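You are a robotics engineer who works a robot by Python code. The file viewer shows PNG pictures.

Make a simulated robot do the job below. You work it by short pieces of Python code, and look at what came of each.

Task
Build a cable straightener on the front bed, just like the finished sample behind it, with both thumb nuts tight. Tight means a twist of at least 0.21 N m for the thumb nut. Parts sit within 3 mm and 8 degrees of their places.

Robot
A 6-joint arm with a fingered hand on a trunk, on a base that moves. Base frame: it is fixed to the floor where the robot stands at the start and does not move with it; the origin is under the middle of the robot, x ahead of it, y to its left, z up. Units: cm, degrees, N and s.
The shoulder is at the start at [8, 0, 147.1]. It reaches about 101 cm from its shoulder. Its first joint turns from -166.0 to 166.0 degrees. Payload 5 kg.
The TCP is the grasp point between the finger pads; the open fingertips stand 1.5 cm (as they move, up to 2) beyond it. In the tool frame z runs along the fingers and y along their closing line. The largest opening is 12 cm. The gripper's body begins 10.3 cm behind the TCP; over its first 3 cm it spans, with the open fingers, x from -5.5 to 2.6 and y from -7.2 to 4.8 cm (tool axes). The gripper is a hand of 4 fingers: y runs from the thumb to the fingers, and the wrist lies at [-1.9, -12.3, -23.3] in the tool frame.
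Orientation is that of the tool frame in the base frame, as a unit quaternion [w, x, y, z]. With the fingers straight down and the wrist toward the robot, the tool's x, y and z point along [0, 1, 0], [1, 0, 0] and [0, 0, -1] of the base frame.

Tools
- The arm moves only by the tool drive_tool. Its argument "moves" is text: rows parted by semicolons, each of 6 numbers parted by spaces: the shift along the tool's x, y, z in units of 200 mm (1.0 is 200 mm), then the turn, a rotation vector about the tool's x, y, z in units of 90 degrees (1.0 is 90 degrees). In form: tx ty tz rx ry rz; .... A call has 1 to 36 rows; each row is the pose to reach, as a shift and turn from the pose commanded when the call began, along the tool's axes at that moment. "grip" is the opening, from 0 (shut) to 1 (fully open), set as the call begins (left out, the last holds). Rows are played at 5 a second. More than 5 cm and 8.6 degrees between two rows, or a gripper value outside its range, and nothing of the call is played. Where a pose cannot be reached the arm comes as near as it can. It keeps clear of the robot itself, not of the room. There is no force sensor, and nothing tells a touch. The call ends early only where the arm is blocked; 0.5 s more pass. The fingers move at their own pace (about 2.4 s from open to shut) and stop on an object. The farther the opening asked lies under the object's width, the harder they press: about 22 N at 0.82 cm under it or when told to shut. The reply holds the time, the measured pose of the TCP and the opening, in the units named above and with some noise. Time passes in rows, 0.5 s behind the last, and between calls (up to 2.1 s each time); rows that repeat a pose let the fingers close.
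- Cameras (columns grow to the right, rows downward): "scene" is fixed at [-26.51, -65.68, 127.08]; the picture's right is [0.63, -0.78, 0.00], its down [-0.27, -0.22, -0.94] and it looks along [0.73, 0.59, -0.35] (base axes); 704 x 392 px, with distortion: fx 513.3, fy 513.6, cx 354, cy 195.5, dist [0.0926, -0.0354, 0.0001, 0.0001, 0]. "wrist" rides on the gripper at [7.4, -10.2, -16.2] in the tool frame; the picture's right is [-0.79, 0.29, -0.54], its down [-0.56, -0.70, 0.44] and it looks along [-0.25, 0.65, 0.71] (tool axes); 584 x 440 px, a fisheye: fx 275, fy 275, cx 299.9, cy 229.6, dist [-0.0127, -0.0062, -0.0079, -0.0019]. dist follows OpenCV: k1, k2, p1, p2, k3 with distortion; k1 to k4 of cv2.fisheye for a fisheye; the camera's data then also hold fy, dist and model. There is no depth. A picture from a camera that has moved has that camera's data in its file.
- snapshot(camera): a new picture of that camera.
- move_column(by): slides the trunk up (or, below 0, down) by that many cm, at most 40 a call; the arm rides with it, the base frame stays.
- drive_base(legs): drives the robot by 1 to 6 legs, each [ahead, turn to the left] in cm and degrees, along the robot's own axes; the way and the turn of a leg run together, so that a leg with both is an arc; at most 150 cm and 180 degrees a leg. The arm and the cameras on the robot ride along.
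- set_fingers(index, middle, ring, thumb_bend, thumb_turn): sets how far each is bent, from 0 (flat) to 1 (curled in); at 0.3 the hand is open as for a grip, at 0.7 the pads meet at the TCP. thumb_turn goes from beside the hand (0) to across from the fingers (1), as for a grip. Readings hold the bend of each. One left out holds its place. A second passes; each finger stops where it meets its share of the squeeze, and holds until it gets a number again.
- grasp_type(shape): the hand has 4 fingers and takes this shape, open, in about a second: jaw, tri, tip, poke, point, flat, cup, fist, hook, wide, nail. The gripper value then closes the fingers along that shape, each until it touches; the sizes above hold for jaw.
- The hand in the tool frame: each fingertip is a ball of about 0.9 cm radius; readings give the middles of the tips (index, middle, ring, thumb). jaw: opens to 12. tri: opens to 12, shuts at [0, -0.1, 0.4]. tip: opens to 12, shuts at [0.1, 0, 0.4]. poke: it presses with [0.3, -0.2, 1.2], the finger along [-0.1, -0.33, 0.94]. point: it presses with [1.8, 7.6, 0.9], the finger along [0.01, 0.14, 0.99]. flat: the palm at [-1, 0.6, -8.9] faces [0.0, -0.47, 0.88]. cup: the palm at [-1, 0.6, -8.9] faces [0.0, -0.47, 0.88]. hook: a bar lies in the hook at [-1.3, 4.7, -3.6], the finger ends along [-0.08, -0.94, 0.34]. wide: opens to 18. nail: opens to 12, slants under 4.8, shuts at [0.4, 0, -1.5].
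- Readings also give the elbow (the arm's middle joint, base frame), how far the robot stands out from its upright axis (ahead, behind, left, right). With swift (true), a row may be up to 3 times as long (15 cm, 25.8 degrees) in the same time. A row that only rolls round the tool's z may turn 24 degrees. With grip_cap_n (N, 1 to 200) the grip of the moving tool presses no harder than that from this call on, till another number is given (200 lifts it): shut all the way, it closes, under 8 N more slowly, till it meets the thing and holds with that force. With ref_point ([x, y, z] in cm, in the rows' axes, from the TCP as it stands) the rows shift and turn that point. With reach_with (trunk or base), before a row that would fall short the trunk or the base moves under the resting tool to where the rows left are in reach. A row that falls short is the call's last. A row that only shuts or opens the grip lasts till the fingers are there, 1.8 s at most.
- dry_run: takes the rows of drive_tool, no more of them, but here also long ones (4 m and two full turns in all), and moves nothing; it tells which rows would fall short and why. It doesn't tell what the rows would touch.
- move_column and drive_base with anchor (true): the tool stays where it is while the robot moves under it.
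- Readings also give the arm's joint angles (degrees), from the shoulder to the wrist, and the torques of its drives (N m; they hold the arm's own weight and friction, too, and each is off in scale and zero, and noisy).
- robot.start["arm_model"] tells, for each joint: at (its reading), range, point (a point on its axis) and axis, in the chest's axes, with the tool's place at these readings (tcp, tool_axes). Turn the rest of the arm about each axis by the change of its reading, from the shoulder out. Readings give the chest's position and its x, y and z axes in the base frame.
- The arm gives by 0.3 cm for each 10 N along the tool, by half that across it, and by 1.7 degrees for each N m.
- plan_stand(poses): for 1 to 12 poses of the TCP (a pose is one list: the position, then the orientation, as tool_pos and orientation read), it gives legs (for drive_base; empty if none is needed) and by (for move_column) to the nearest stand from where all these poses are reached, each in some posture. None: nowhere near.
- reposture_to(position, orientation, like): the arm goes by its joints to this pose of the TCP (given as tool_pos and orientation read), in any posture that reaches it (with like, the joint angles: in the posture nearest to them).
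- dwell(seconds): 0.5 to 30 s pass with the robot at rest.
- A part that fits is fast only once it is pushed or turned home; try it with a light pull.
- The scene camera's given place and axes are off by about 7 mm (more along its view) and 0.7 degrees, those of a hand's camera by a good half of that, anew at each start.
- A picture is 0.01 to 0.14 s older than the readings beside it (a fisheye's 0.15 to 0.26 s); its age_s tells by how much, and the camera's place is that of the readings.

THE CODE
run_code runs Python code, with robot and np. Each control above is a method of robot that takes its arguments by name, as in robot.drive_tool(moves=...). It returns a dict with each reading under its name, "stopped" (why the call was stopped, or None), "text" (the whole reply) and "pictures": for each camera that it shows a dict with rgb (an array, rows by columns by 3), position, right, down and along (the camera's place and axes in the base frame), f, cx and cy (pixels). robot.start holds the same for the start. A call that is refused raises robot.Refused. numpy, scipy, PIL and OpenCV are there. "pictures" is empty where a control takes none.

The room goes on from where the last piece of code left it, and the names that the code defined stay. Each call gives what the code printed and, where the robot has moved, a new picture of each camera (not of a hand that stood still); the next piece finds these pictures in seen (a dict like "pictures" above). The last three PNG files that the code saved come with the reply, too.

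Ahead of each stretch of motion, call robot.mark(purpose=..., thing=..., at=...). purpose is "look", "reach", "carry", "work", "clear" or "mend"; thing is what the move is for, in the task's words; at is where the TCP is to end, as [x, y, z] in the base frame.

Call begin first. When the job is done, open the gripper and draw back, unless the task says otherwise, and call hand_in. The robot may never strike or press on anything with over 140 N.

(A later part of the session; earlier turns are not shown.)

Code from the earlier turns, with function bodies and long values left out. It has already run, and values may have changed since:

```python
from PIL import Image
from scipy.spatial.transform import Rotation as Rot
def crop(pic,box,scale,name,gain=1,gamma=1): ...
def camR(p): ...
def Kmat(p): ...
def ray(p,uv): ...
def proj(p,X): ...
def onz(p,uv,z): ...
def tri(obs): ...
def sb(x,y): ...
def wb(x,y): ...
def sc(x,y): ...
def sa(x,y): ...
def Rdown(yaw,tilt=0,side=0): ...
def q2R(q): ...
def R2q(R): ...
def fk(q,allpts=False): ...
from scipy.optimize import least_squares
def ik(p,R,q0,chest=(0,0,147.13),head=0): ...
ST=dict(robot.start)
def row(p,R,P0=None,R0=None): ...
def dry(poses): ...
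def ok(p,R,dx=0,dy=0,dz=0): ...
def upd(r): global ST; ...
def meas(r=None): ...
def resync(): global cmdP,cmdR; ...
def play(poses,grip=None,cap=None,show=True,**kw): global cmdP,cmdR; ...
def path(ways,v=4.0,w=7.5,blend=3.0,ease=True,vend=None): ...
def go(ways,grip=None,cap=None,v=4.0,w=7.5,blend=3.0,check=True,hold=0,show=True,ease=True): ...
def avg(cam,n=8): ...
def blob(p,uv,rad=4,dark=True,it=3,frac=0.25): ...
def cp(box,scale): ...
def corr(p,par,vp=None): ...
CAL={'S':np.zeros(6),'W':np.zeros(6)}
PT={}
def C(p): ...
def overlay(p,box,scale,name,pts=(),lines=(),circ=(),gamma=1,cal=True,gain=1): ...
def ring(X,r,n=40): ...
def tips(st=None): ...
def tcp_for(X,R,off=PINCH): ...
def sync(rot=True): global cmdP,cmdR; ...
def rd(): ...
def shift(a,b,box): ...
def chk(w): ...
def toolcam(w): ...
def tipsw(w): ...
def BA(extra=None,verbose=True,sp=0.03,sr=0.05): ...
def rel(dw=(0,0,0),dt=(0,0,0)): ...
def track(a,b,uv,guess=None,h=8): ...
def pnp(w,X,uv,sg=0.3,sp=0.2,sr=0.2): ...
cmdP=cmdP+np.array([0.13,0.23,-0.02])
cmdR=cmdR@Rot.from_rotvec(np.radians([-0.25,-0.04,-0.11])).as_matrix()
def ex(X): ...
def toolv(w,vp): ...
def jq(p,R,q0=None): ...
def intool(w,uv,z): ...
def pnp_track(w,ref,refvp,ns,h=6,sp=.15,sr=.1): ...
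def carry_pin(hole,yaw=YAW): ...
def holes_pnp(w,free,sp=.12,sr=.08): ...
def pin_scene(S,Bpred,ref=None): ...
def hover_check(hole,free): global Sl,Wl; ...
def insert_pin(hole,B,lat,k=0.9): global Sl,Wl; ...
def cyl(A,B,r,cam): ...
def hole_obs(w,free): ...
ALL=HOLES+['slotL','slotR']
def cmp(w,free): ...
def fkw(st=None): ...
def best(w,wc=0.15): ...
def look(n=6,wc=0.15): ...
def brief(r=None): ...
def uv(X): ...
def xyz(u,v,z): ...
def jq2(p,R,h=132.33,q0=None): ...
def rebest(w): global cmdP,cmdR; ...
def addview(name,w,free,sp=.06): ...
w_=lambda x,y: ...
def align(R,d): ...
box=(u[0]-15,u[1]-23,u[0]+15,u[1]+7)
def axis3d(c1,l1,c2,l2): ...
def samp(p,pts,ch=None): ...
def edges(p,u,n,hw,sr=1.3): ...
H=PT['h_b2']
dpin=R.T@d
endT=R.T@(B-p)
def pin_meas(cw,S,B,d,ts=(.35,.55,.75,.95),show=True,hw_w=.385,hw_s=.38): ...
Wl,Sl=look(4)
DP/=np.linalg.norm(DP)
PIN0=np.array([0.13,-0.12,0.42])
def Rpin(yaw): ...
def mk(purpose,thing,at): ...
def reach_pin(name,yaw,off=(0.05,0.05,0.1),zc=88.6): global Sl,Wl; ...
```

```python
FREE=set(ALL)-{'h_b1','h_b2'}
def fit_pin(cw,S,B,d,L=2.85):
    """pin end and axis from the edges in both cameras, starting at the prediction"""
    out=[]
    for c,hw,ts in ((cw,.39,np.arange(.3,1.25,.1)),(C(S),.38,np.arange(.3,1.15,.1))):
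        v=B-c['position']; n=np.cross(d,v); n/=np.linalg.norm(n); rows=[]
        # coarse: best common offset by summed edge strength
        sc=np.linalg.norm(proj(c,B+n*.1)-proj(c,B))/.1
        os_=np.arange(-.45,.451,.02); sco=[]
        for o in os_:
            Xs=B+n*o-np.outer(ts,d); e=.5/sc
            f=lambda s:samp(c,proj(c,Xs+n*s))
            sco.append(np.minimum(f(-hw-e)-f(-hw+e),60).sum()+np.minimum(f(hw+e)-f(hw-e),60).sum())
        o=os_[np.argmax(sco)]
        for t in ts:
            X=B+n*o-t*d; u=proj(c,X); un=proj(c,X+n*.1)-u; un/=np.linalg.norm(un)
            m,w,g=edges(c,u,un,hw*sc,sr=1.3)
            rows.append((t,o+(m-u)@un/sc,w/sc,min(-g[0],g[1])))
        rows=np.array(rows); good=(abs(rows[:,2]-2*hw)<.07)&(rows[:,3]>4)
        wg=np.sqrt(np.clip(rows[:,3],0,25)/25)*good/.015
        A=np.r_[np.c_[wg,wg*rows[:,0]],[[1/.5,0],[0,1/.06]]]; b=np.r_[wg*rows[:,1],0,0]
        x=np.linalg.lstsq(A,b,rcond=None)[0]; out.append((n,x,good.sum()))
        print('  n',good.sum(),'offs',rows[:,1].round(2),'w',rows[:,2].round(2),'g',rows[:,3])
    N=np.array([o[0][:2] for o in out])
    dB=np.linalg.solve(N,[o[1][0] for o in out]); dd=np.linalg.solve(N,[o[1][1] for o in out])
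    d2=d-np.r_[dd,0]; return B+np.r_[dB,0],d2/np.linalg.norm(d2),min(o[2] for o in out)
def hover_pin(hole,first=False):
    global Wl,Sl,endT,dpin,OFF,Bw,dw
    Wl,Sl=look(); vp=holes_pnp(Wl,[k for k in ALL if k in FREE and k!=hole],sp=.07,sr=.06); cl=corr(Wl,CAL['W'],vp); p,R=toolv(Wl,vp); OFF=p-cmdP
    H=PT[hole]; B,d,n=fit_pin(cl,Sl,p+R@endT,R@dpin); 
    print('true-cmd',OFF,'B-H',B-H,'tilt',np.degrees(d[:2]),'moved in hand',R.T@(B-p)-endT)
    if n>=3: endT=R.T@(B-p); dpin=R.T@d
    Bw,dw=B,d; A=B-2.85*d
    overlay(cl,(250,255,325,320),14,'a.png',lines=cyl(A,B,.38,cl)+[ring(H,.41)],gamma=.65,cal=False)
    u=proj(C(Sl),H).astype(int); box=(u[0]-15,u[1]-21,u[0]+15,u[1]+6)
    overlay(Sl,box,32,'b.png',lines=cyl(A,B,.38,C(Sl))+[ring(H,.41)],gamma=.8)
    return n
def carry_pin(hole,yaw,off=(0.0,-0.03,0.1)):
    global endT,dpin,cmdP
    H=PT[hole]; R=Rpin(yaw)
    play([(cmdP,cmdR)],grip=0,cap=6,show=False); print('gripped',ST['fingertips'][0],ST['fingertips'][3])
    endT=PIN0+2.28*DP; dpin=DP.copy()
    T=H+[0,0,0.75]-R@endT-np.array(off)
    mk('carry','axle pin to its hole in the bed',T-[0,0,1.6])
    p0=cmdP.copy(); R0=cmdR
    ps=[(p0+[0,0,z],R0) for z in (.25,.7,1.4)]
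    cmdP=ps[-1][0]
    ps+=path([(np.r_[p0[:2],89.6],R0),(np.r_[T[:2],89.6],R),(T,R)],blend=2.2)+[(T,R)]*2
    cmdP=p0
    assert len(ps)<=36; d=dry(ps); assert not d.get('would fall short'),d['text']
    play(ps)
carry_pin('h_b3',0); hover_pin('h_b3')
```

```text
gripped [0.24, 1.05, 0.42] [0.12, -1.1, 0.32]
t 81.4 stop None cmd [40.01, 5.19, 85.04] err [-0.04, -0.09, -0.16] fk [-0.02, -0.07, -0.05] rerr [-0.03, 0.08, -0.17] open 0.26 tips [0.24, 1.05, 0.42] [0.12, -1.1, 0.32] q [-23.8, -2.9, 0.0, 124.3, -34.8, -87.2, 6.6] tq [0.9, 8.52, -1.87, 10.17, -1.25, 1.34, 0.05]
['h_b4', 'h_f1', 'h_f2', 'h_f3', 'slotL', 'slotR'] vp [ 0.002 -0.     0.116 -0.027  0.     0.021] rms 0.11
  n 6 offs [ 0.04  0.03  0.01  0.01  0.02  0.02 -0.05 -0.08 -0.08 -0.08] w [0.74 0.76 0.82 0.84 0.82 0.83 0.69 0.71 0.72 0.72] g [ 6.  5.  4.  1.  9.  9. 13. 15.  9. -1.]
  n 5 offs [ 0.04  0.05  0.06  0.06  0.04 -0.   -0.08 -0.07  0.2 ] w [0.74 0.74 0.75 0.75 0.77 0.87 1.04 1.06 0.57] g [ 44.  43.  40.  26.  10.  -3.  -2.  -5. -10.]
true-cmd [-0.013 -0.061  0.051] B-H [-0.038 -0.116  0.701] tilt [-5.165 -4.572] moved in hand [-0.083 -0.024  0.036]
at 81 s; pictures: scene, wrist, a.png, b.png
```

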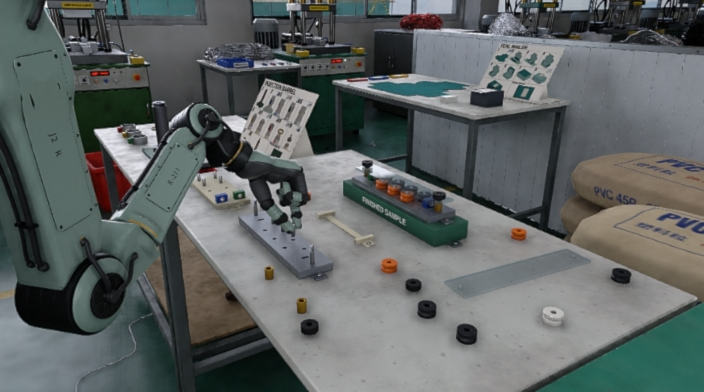

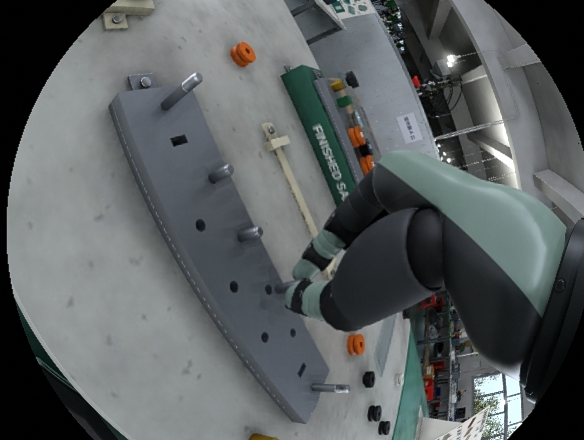

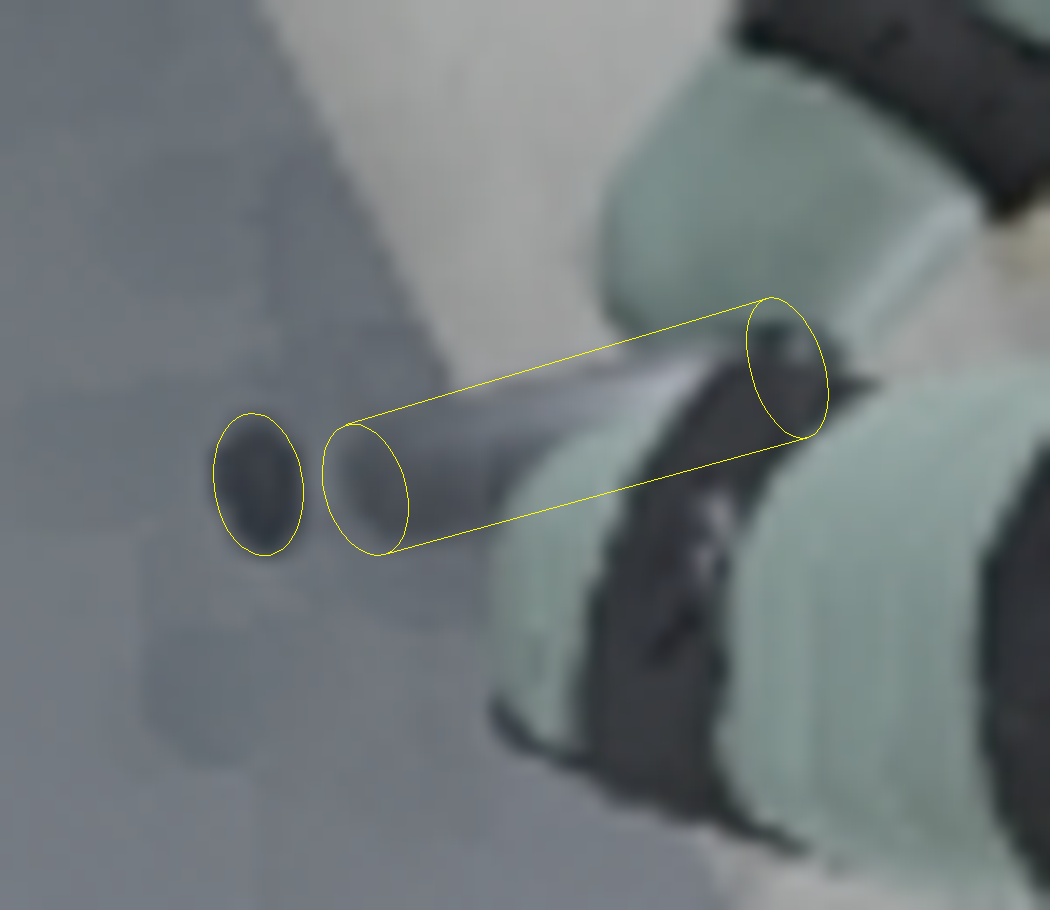

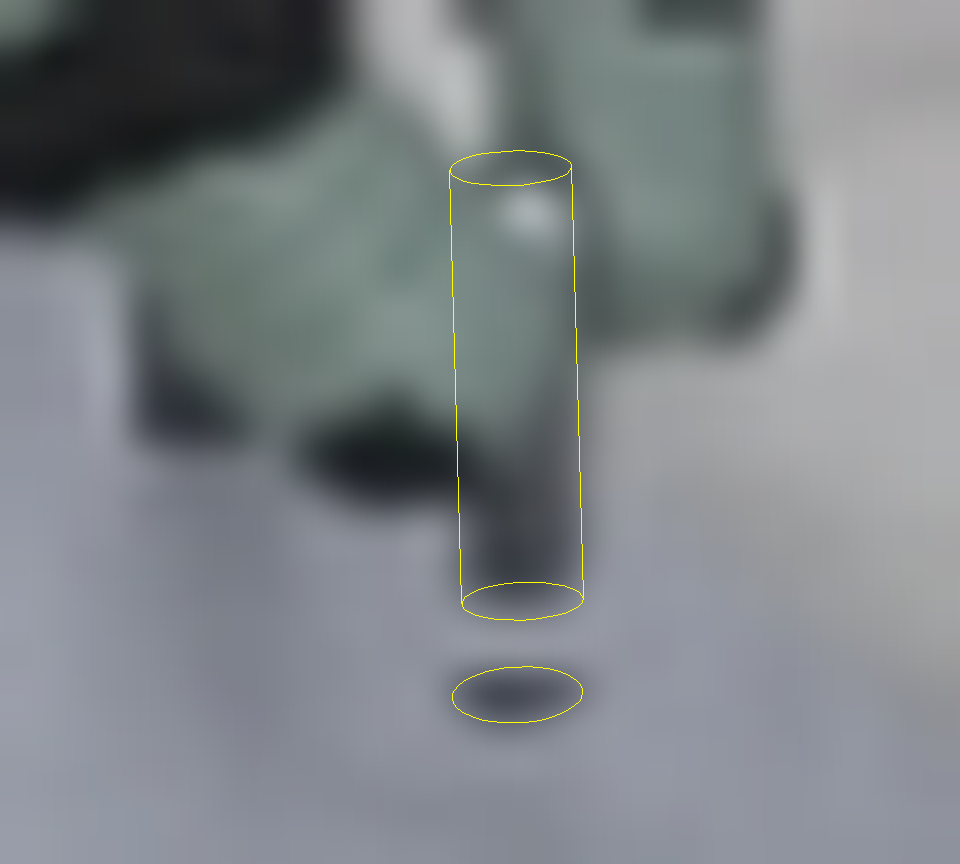

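```python
from scipy.ndimage import gaussian_filter1d
def edge1(c,X,n,side,hw,rng):
    s=np.arange(-rng-.25,rng+.2501,.01); pr=samp(c,proj(c,X+np.outer(side*hw+s*side,n)))
    sc=np.linalg.norm(proj(c,X+n*.1)-proj(c,X))/.1
    g=gaussian_filter1d(pr,.4/sc/.01,order=1)/.01/sc; g[abs(s)>rng]=-1e9
    i=g.argmax(); return s[i]*side,g[i]
def fit_pin(cw,S,B,d,pinch=None,verbose=True):
    out=[]
    for c,hw,rng in ((cw,.395,.11),(C(S),.375,.2)):
        v=B-c['position']; n=np.cross(d,v); n/=np.linalg.norm(n)
        sc=np.linalg.norm(proj(c,B+n*.1)-proj(c,B))/.1
        tb=np.arange(.25,.71,.09) if c is cw else np.arange(.3,.66,.09)
        os_=np.arange(-.4,.401,.02); sco=[]
        for o in os_:
            Xs=B+n*o-np.outer(tb,d); e=.6/sc; f=lambda s:samp(c,proj(c,Xs+n*s))
            sco.append(np.minimum(f(-hw-e)-f(-hw+e),60).sum()+np.minimum(f(hw+e)-f(hw-e),60).sum())
        o=os_[np.argmax(sco)]; rows=[]
        up=1 if (c is cw and (proj(c,B+n)-proj(c,B))[1]<0) or (c is not cw and (proj(c,B+n)-proj(c,B))[0]>0) else -1
        for t in tb:
            for side in (-1,1):
                s,g=edge1(c,B+n*o-t*d,n,side,hw,rng); rows.append((t,o+s,g,side*up))
        if c is cw:
            for t in np.arange(.9,1.75,.12):
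                s,g=edge1(c,B+n*o*(1-t/2.2)-t*d,n,up,hw,.15); rows.append((t,o*(1-t/2.2)+s,g,1))
        rows=np.array(rows); wg=np.sqrt(np.clip(rows[:,2],0,20)/20)/.03
        tp=2.2; op=0 if pinch is None else (pinch-(B-tp*d))@n
        f=lambda x:np.r_[wg*(x[0]+x[1]*rows[:,0]+x[2]*rows[:,3]-rows[:,1]),(x[0]+x[1]*tp-op)/.07,x[2]/.02]
        x=least_squares(f,[o,0,0],loss='soft_l1').x; out.append((n,x[:2],(rows[:,2]>3).sum()))
        if verbose: print('  offs',rows[:,1].round(2),'g',rows[:,2].round(0),x)
    N=np.array([o[0][:2] for o in out])
    dB=np.linalg.solve(N,[o[1][0] for o in out]); dd=np.linalg.solve(N,[o[1][1] for o in out])
    d2=d-np.r_[dd,0]; return B+np.r_[dB,0],d2/np.linalg.norm(d2),min(o[2] for o in out)
def hover_pin(hole,fresh=True,verbose=False):
    global Wl,Sl,endT,dpin,OFF,Bw,dw
    if fresh: Wl,Sl=look()
    vp=holes_pnp(Wl,[k for k in ALL if k in FREE and k!=hole],sp=.07,sr=.06); cl=corr(Wl,CAL['W'],vp); p,R=toolv(Wl,vp); OFF=p-cmdP
    f=np.array(ST['fingertips']); m=.5*(f[0]+f[3])/2+.5*PIN0
    H=PT[hole]; B,d,n=fit_pin(cl,Sl,p+R@endT,R@dpin,p+R@m,verbose); 
    print('n',n,'true-cmd',OFF,'B-H',B-H,'tilt',np.degrees(d[:2]),'moved in hand',R.T@(B-p)-endT)
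    if n>=4: endT=R.T@(B-p); dpin=R.T@d
    Bw,dw=B,d; A=B-2.8*d
    overlay(cl,(250,255,325,320),14,'a.png',lines=cyl(A,B,.38,cl)+[ring(H,.41)],gamma=.65,cal=False)
    u=proj(C(Sl),H).astype(int); box=(u[0]-15,u[1]-21,u[0]+15,u[1]+6)
    overlay(Sl,box,32,'b.png',lines=cyl(A,B,.38,C(Sl))+[ring(H,.41)],gamma=.8)
    return n
endT=PIN0+2.2*DP; dpin=DP.copy()
hover_pin('h_b3',fresh=False,verbose=True)
```

```text
['h_b4', 'h_f1', 'h_f2', 'h_f3', 'slotL', 'slotR'] vp [ 0.002 -0.     0.116 -0.027  0.     0.021] rms 0.11
  offs [ 0.06  0.01  0.05  0.02  0.    0.02 -0.02  0.03  0.01  0.03  0.01  0.03 -0.02 -0.03 -0.03 -0.02 -0.03 -0.07 -0.06 -0.05] g [ 6. 14.  4. 14.  4. 14.  1. 12.  7. 10. 21.  9. 22. 27. 27. 21. 15. 21. 26. 13.] [ 0.047 -0.061 -0.003]
  offs [ 0.05  0.04  0.06  0.05  0.05  0.05  0.05  0.05 -0.    0.05] g [47. 43. 43. 42. 32. 42. 18. 42.  3. 41.] [ 0.058 -0.019 -0.001]
n 10 true-cmd [-0.013 -0.061  0.051] B-H [-0.01  -0.104  0.781] tilt [-1.755 -3.251] moved in hand [-0.071  0.005  0.033]
at 81 s; pictures: a.png, b.png
```

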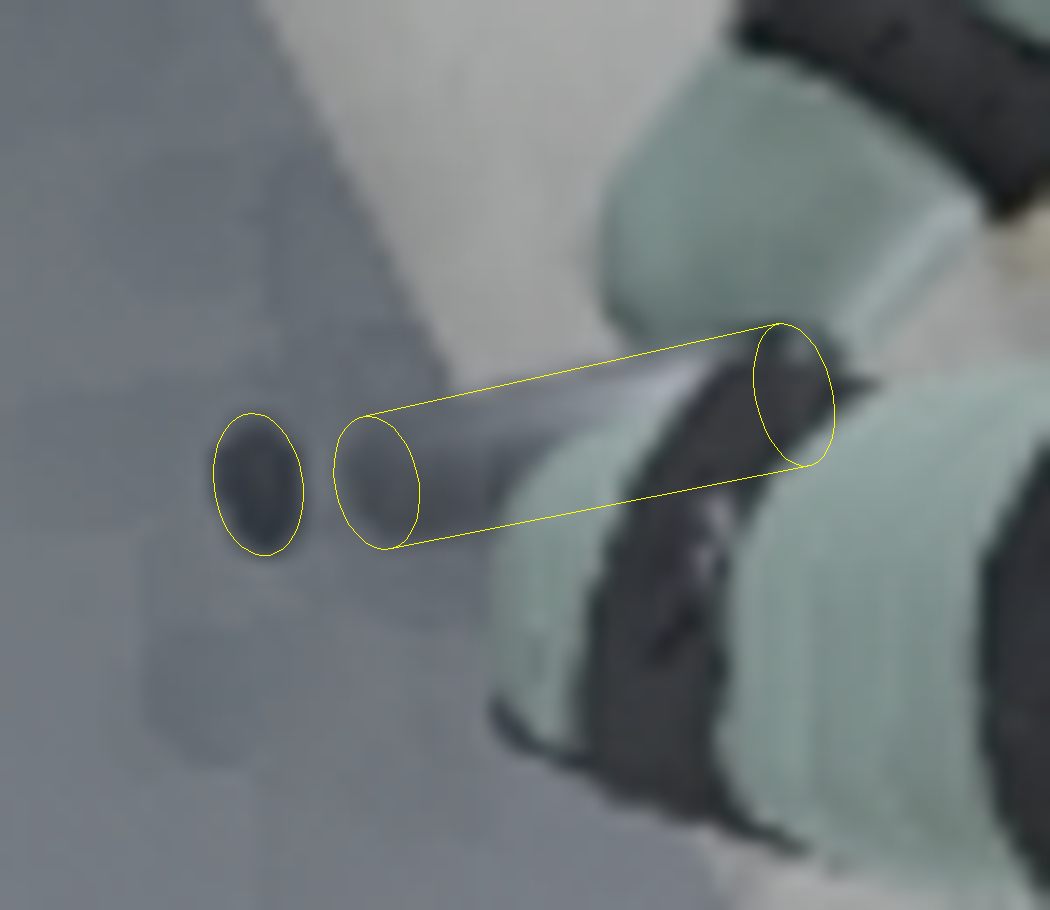

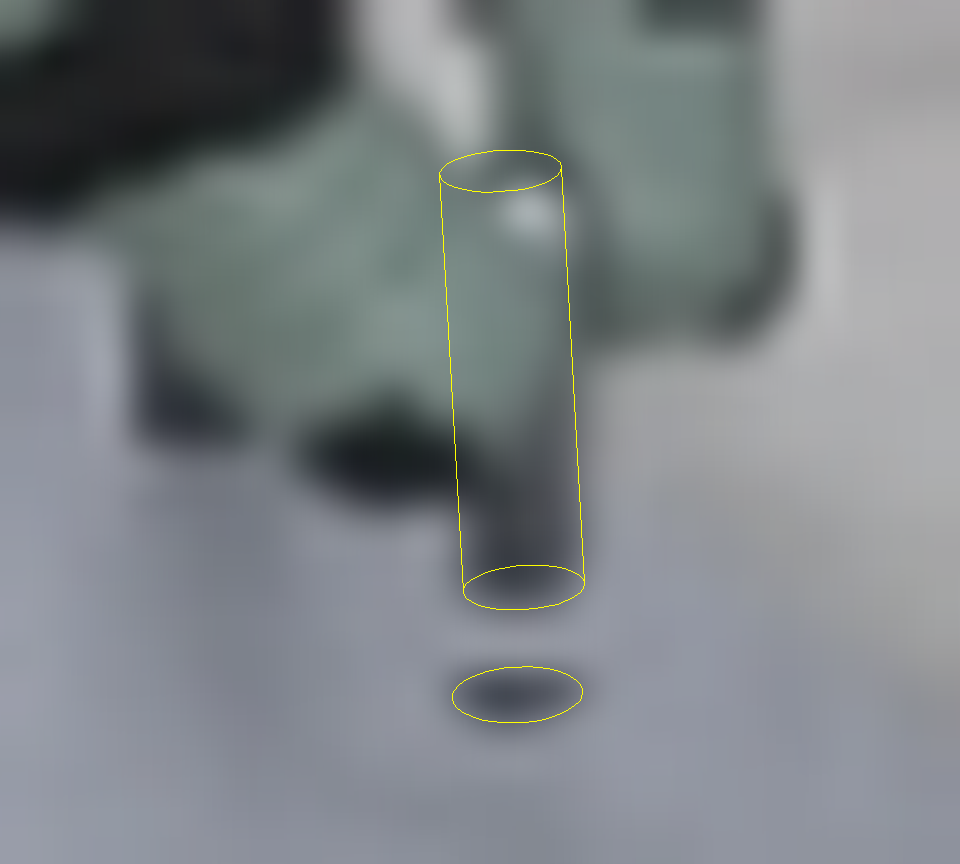

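```python
def to_rim(hole,h=0.2,kt=0.7):
    H=PT[hole]; p=cmdP+OFF
    dR=Rot.from_rotvec(kt*Rot.from_matrix(align(np.eye(3),dw)).as_rotvec()).as_matrix()
    go([((H+[0,0,h])-dR@(Bw-p)-OFF,dR@cmdR)],v=.45,w=2.5,hold=2,show=False)
def enter(hole,depth=0.35,k=.8):
    H=PT[hole]; d=(H-Bw)*[1,1,0]*k; h=Bw[2]-H[2]; t0=np.array(ST['fingertips'])[[0,3]]; q0=np.array(ST['joint torques'])
    play([(rel(d+[0,0,-z]),cmdR) for z in (.4*h,h+.08,h+depth)])
    print('tips moved',(np.array(ST['fingertips'])[[0,3]]-t0).round(2).tolist(),'dtq',np.array(ST['joint torques'])-q0)
    W,S=look(4); crop(W,(250,255,325,320),14,'c.png',gamma=.65)
    return np.abs(np.array(ST['fingertips'])[[0,3]]-t0).max(),np.array(ST['joint torques'])-q0
to_rim('h_b3'); n=hover_pin('h_b3')
if np.linalg.norm((Bw-PT['h_b3'])[:2])<.11: enter('h_b3')
```

```text
['h_b4', 'h_f1', 'h_f2', 'h_f3', 'slotL', 'slotR'] vp [-0.006 -0.015  0.075 -0.014  0.008 -0.026] rms 0.2
n 10 true-cmd [-0.012 -0.044  0.119] B-H [0.002 0.002 0.267] tilt [-0.589 -1.194] moved in hand [-0.005  0.006  0.003]
t 83.4 stop None cmd [39.96, 5.19, 83.84] err [-0.03, -0.08, 0.09] fk [-0.04, 0.03, 0.04] rerr [-0.04, -0.15, -0.05] open 0.26 tips [0.24, 1.05, 0.42] [-0.03, -1.11, 0.32] q [-23.1, -4.6, 0.0, 124.0, -33.4, -84.0, 8.9] tq [0.58, 7.7, -1.83, 10.26, -1.15, 1.32, 0.08]
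tips moved [[0.0, 0.0, 0.0], [-0.15, -0.01, 0.0]] dtq [-0.29 -0.4  -0.1   0.1   0.02 -0.04  0.02]
at 83 s; pictures: scene, wrist, a.png, b.png, c.png
```

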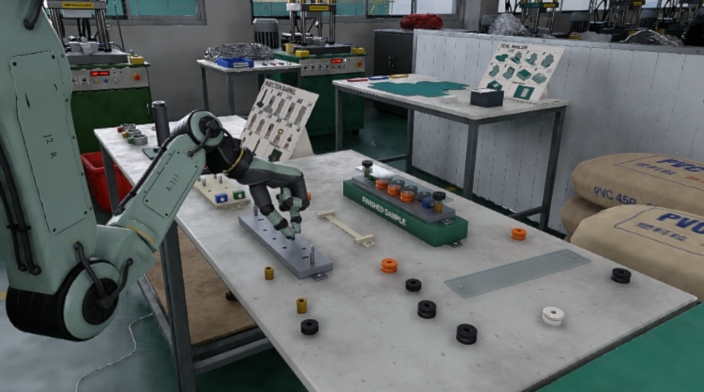

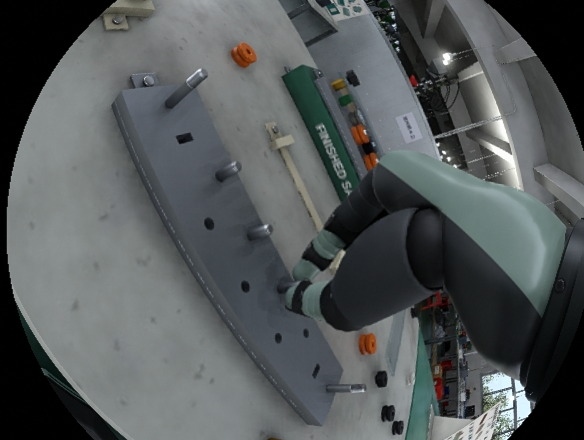

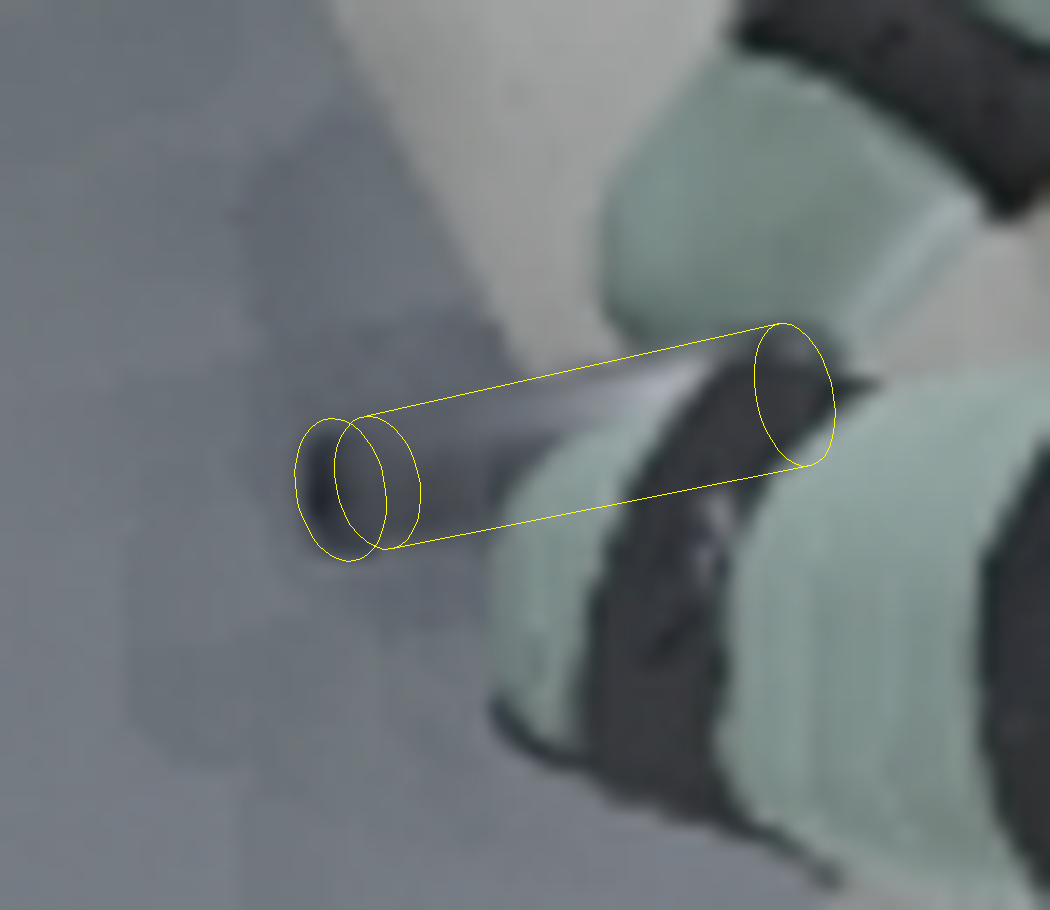

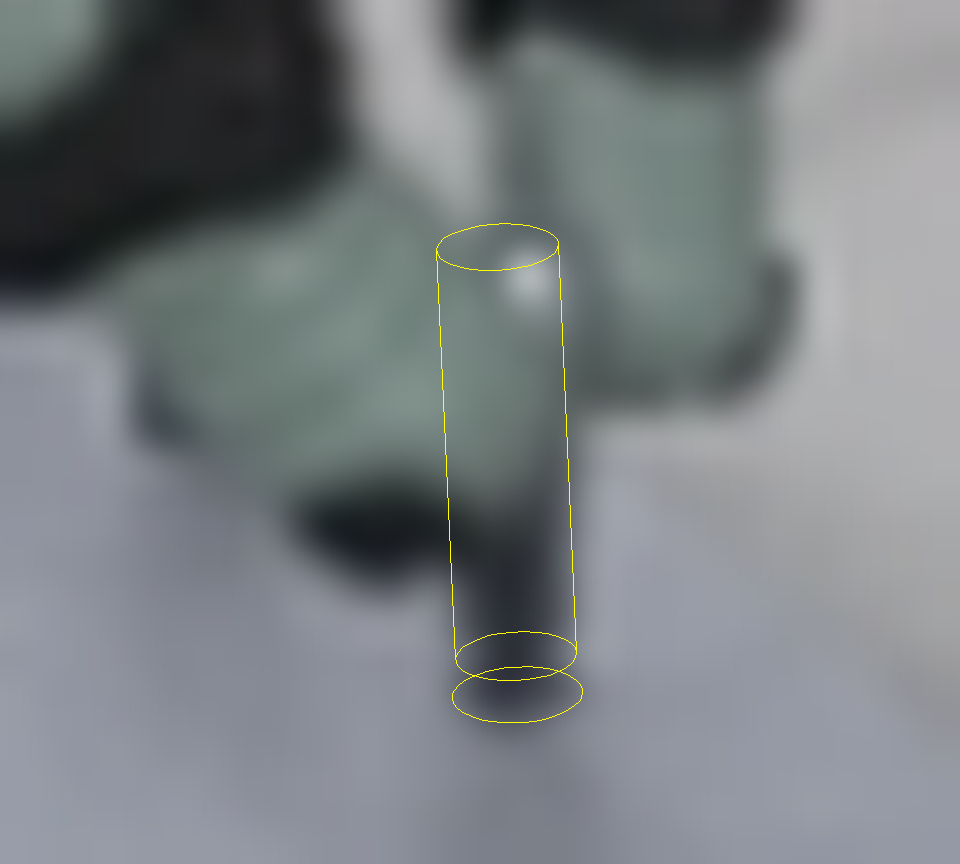

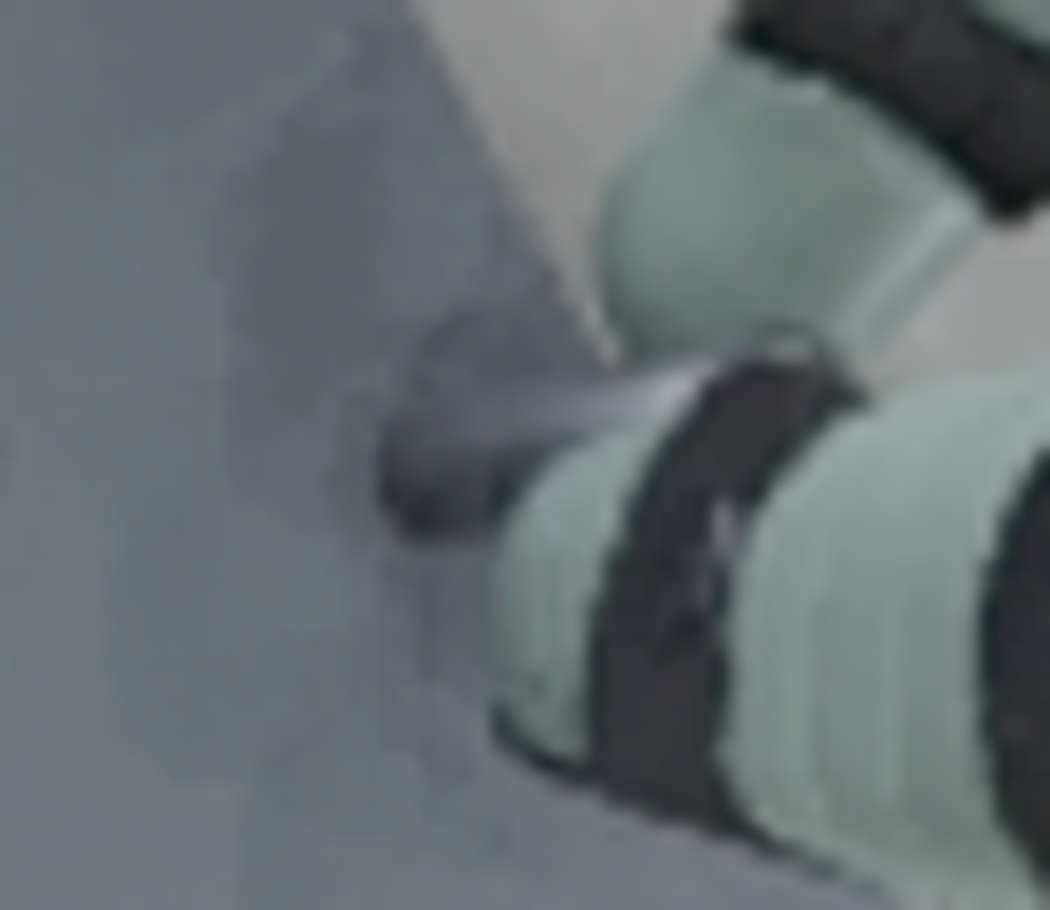

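```python
def seat(hole,more=.68):
    play([(rel([0,0,-more*s]),cmdR) for s in (.35,.7,1)]); FREE.discard(hole)
seat('h_b3')
e=reach_pin('p_f2t',20,off=(0.12,0.05,0.03))
overlay(Sl,(255,195,325,255),14,'b.png',gamma=.8,lines=[ring(PT[k]+[0,0,1.8],.38) for k in ('h_b1','h_b2','h_b3')])
```

```text
t 84.4 stop None cmd [39.96, 5.19, 83.16] err [-0.06, 0.05, 0.21] fk [-0.02, 0.03, 0.13] rerr [0.04, -0.23, -0.07] open 0.26 tips [0.24, 1.05, 0.42] [-0.16, -1.18, 0.3] q [-23.1, -4.9, 0.0, 123.2, -33.5, -83.1, 9.5] tq [1.02, 7.55, -1.77, 9.19, -0.69, 0.88, 0.03]
t 89.8 stop None cmd [49.04, 47.37, 83.0] err [-0.05, 0.11, 0.02] fk [0.04, 0.11, -0.02] rerr [-0.06, 0.12, 0.07] open 1.96 tips [0.07, 1.82, 0.49] [0.05, -1.97, 0.42] q [-53.7, 38.5, 0.0, 59.6, -42.0, -74.7, 28.9] tq [0.91, 24.49, -1.96, 11.24, -1.51, 0.92, 0.04]
true-cmd [0.032 0.11  0.004] pin-pinch (world) [ 0.087 -0.061  0.027] tool [-0.088  0.063  0.017]
at 90 s; pictures: scene, wrist, a.png, b.png
```

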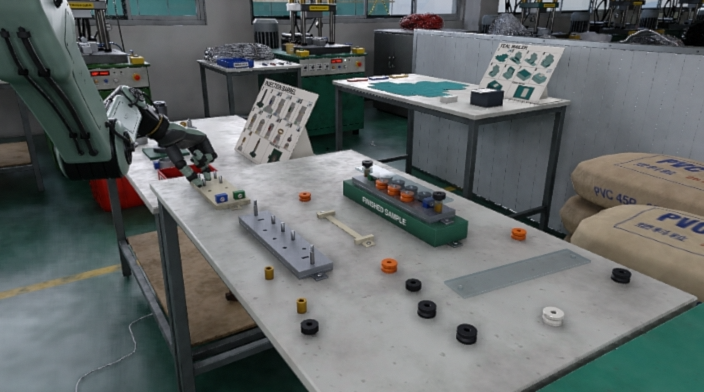

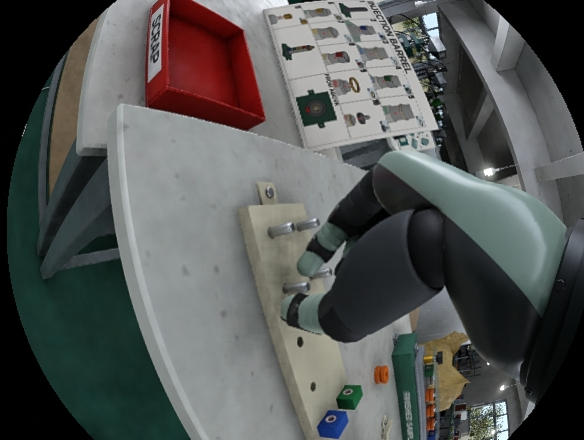

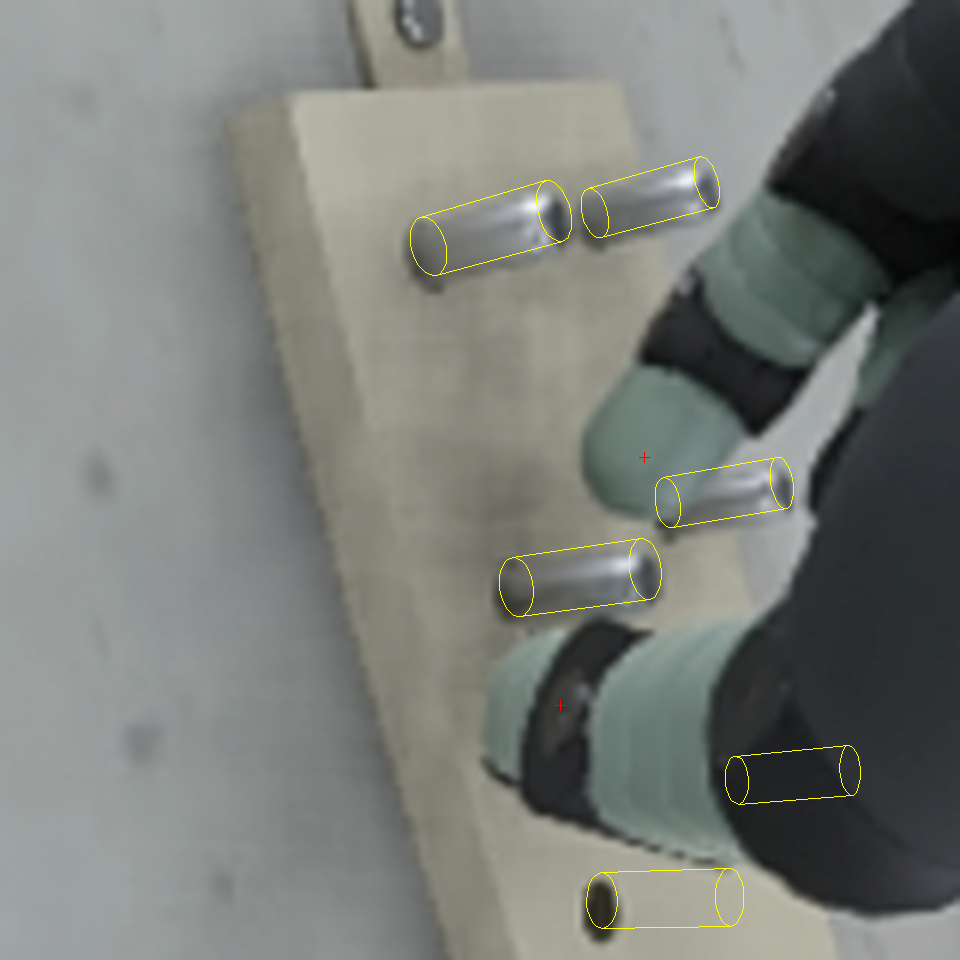

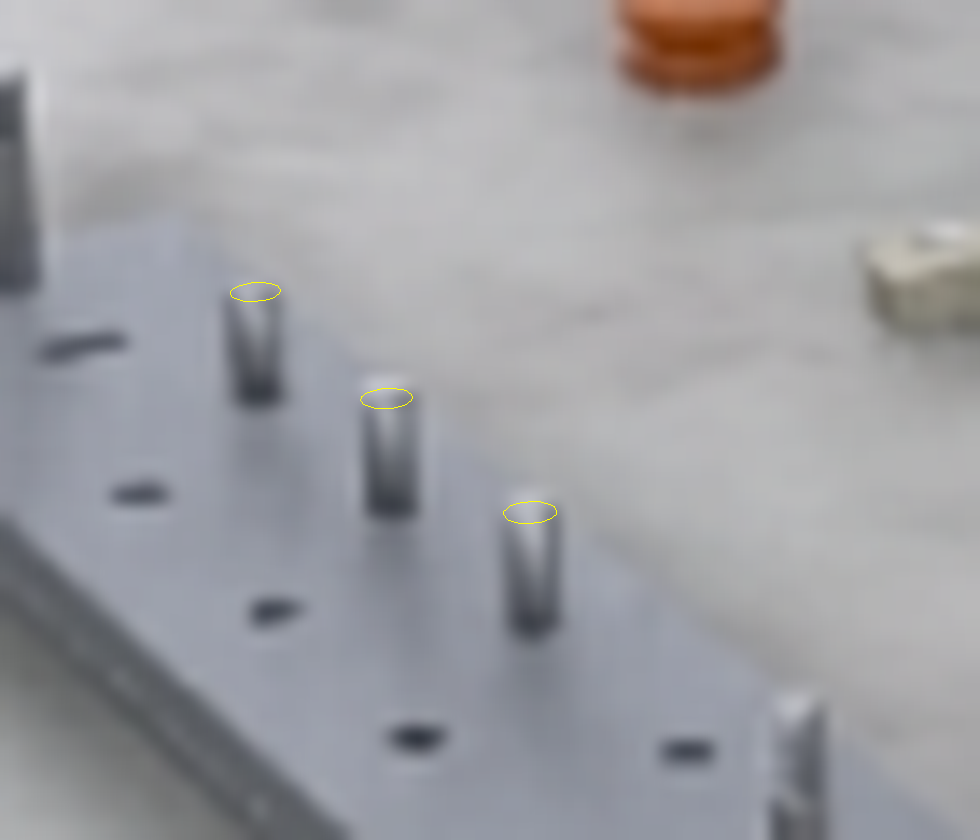

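```python
def carry_pin(hole,yaw,e=(0,0,0),off=(-0.01,-0.05,0.08)):
    global endT,dpin,cmdP
    H=PT[hole]; R=Rpin(yaw)
    p1=rel(np.array(e)*[1,1,0])
    play([(p1,cmdR)]*2,grip=0,cap=6,show=False); print('gripped',ST['fingertips'][0],ST['fingertips'][3],ST['time_s'])
    endT=PIN0+2.24*DP; dpin=DP.copy()
    T=H+[0,0,0.6]-R@endT-np.array(off)
    mk('carry','axle pin to its hole in the bed',T-[0,0,1.6])
    p0=cmdP.copy(); R0=cmdR
    f=np.array(ST['fingertips']); gap=np.linalg.norm(f[0]-f[3])
    ps=[(p0,R0)]*(0 if gap<2.35 else 2)+[(p0+[0,0,z],R0) for z in (.25,.7,1.4)]
    cmdP=ps[-1][0]
    ps+=path([(np.r_[p0[:2],89.6],R0),(np.r_[T[:2],89.6],R),(T,R)],blend=2.2)+[(T,R)]*2
    cmdP=p0
    assert len(ps)<=36; d=dry(ps); assert not d.get('would fall short'),d['text']
    play(ps)
carry_pin('h_b4',-5,e=0.7*e); hover_pin('h_b4')
cl=corr(Wl,CAL['W'],holes_pnp(Wl,[k for k in ALL if k in FREE and k!='h_b4'],.07,.06))
L=[]
for k in ('h_b1','h_b2','h_b3'): L+=cyl(PT[k]+[0,0,1.8],PT[k],.38,cl)
overlay(cl,(170,120,290,260),8,'c.png',lines=L,cal=False,gamma=.8)
```

```text
gripped [0.22, 1.01, 0.66] [-0.06, -1.22, 0.4] 91.5
t 96.1 stop None cmd [38.51, 0.63, 84.87] err [-0.1, -0.1, -0.1] fk [-0.01, -0.15, -0.09] rerr [0.02, -0.25, -0.13] open 0.14 tips [0.22, 1.01, 0.66] [0.02, -1.17, 0.24] q [-18.8, -5.6, 0.0, 126.6, -35.2, -87.0, 6.6] tq [1.35, 7.2, -2.28, 10.18, -1.13, 1.37, -0.03]
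['h_f1', 'h_f2', 'h_f3', 'slotL', 'slotR'] vp [-0.042  0.013  0.103 -0.037  0.012  0.037] rms 0.17
n 10 true-cmd [-0.04  -0.085  0.033] B-H [-0.14  -0.157  0.553] tilt [-3.186 -3.435] moved in hand [-0.106 -0.095  0.042]
['h_f1', 'h_f2', 'h_f3', 'slotL', 'slotR'] vp [-0.042  0.013  0.103 -0.037  0.012  0.037] rms 0.17
at 96 s; pictures: scene, wrist, a.png, b.png, c.png
```

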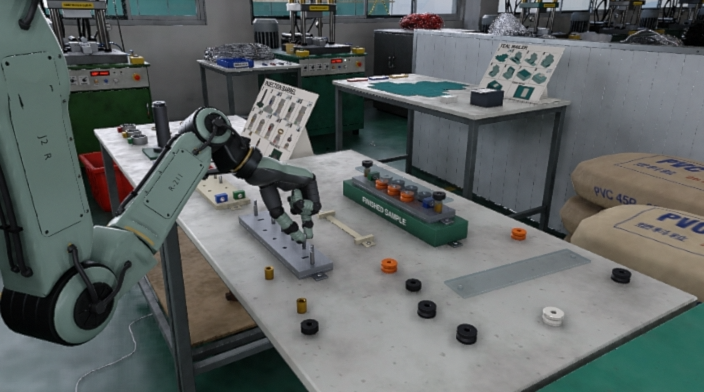

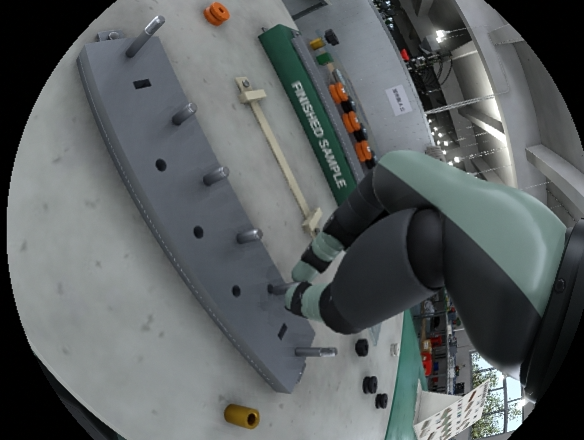

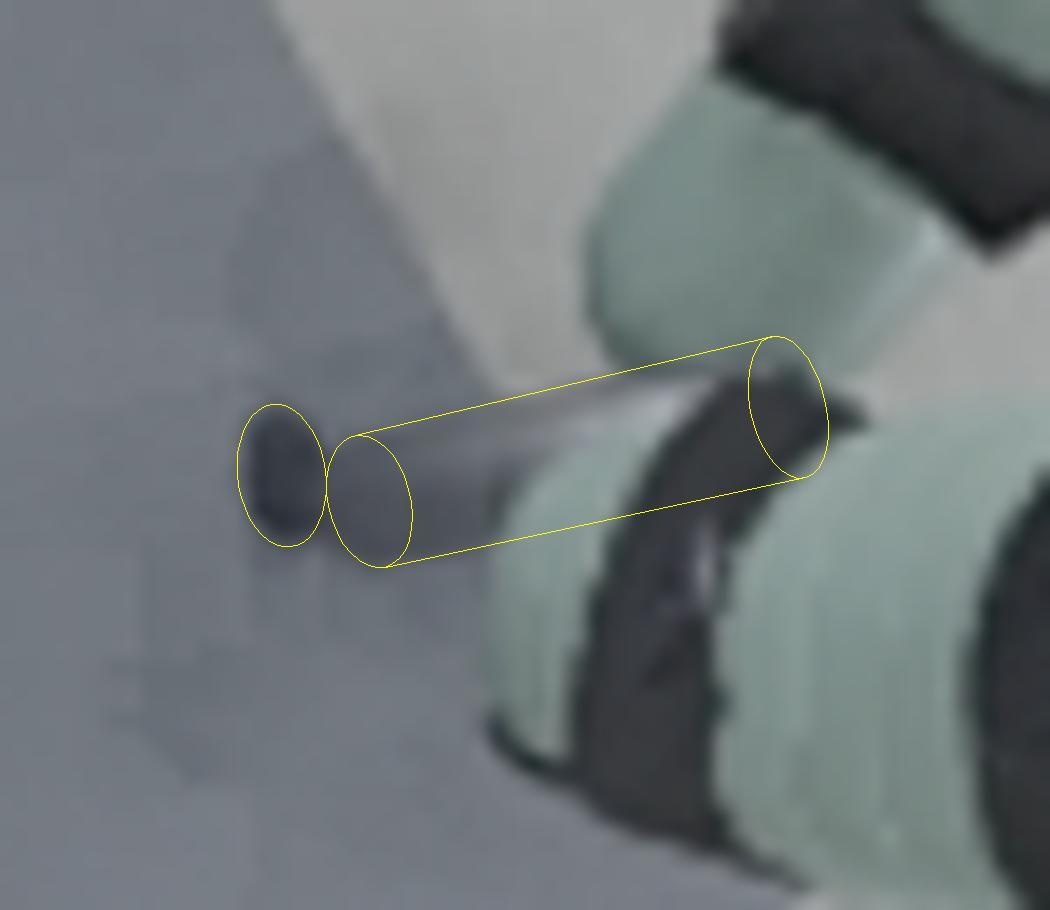

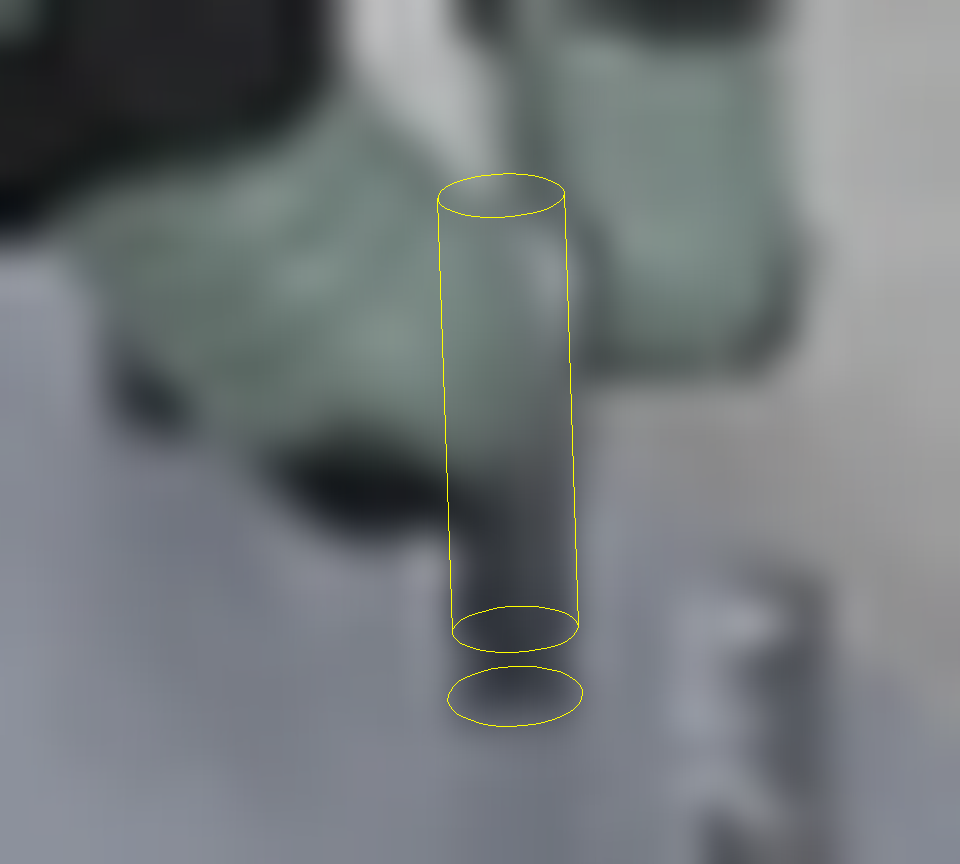

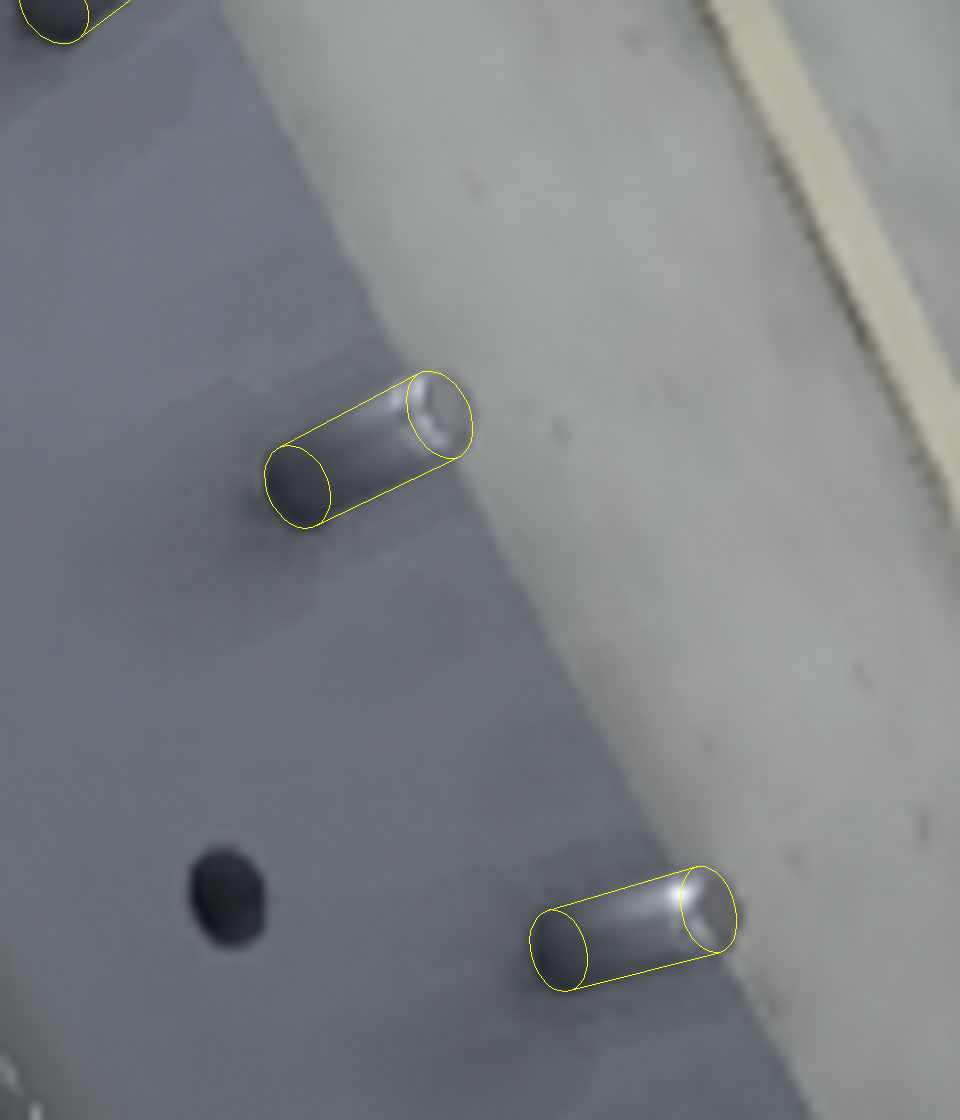

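```python
def pinpics(c,ks,name,h=1.8):
    ims=[]
    for k in ks:
        u=proj(c,PT[k]+[0,0,1]).astype(int); ims.append(overlay(c,(u[0]-20,u[1]-16,u[0]+20,u[1]+16),10,name,lines=[ring(PT[k]+[0,0,h],.38),ring(PT[k],.38)],cal=False,gamma=.8))
    n=min(len(ims),3); im=Image.new('RGB',(400*n,320*((len(ims)+2)//3)))
    for i,a in enumerate(ims): im.paste(a,(400*(i%3),320*(i//3)))
    im.save(name)
cl0=cl
to_rim('h_b4'); n=hover_pin('h_b4')
if np.linalg.norm((Bw-PT['h_b4'])[:2])<.11: enter('h_b4')
pinpics(cl0,['h_b1','h_b2','h_b3'],'b.png')
```

```text
['h_f1', 'h_f2', 'h_f3', 'slotL', 'slotR'] vp [-0.013 -0.05   0.067 -0.053  0.019  0.026] rms 0.26
n 10 true-cmd [ 0.071 -0.081  0.061] B-H [0.071 0.071 0.228] tilt [-2.585  1.421] moved in hand [ 0.049 -0.05  -0.027]
t 98.0 stop None cmd [38.48, 0.62, 83.95] err [-0.01, 0.03, -0.03] fk [-0.06, -0.05, 0.07] rerr [-0.01, -0.29, 0.05] open 0.14 tips [0.22, 1.01, 0.66] [0.02, -1.17, 0.24] q [-17.9, -7.8, 0.0, 127.0, -33.6, -83.0, 9.4] tq [1.26, 7.2, -2.08, 10.5, -1.05, 1.3, -0.04]
tips moved [[0.0, 0.0, 0.0], [0.0, 0.0, 0.0]] dtq [ 0.68  0.44 -0.17 -0.02  0.16  0.01 -0.05]
at 98 s; pictures: scene, wrist, a.png, c.png, b.png
```

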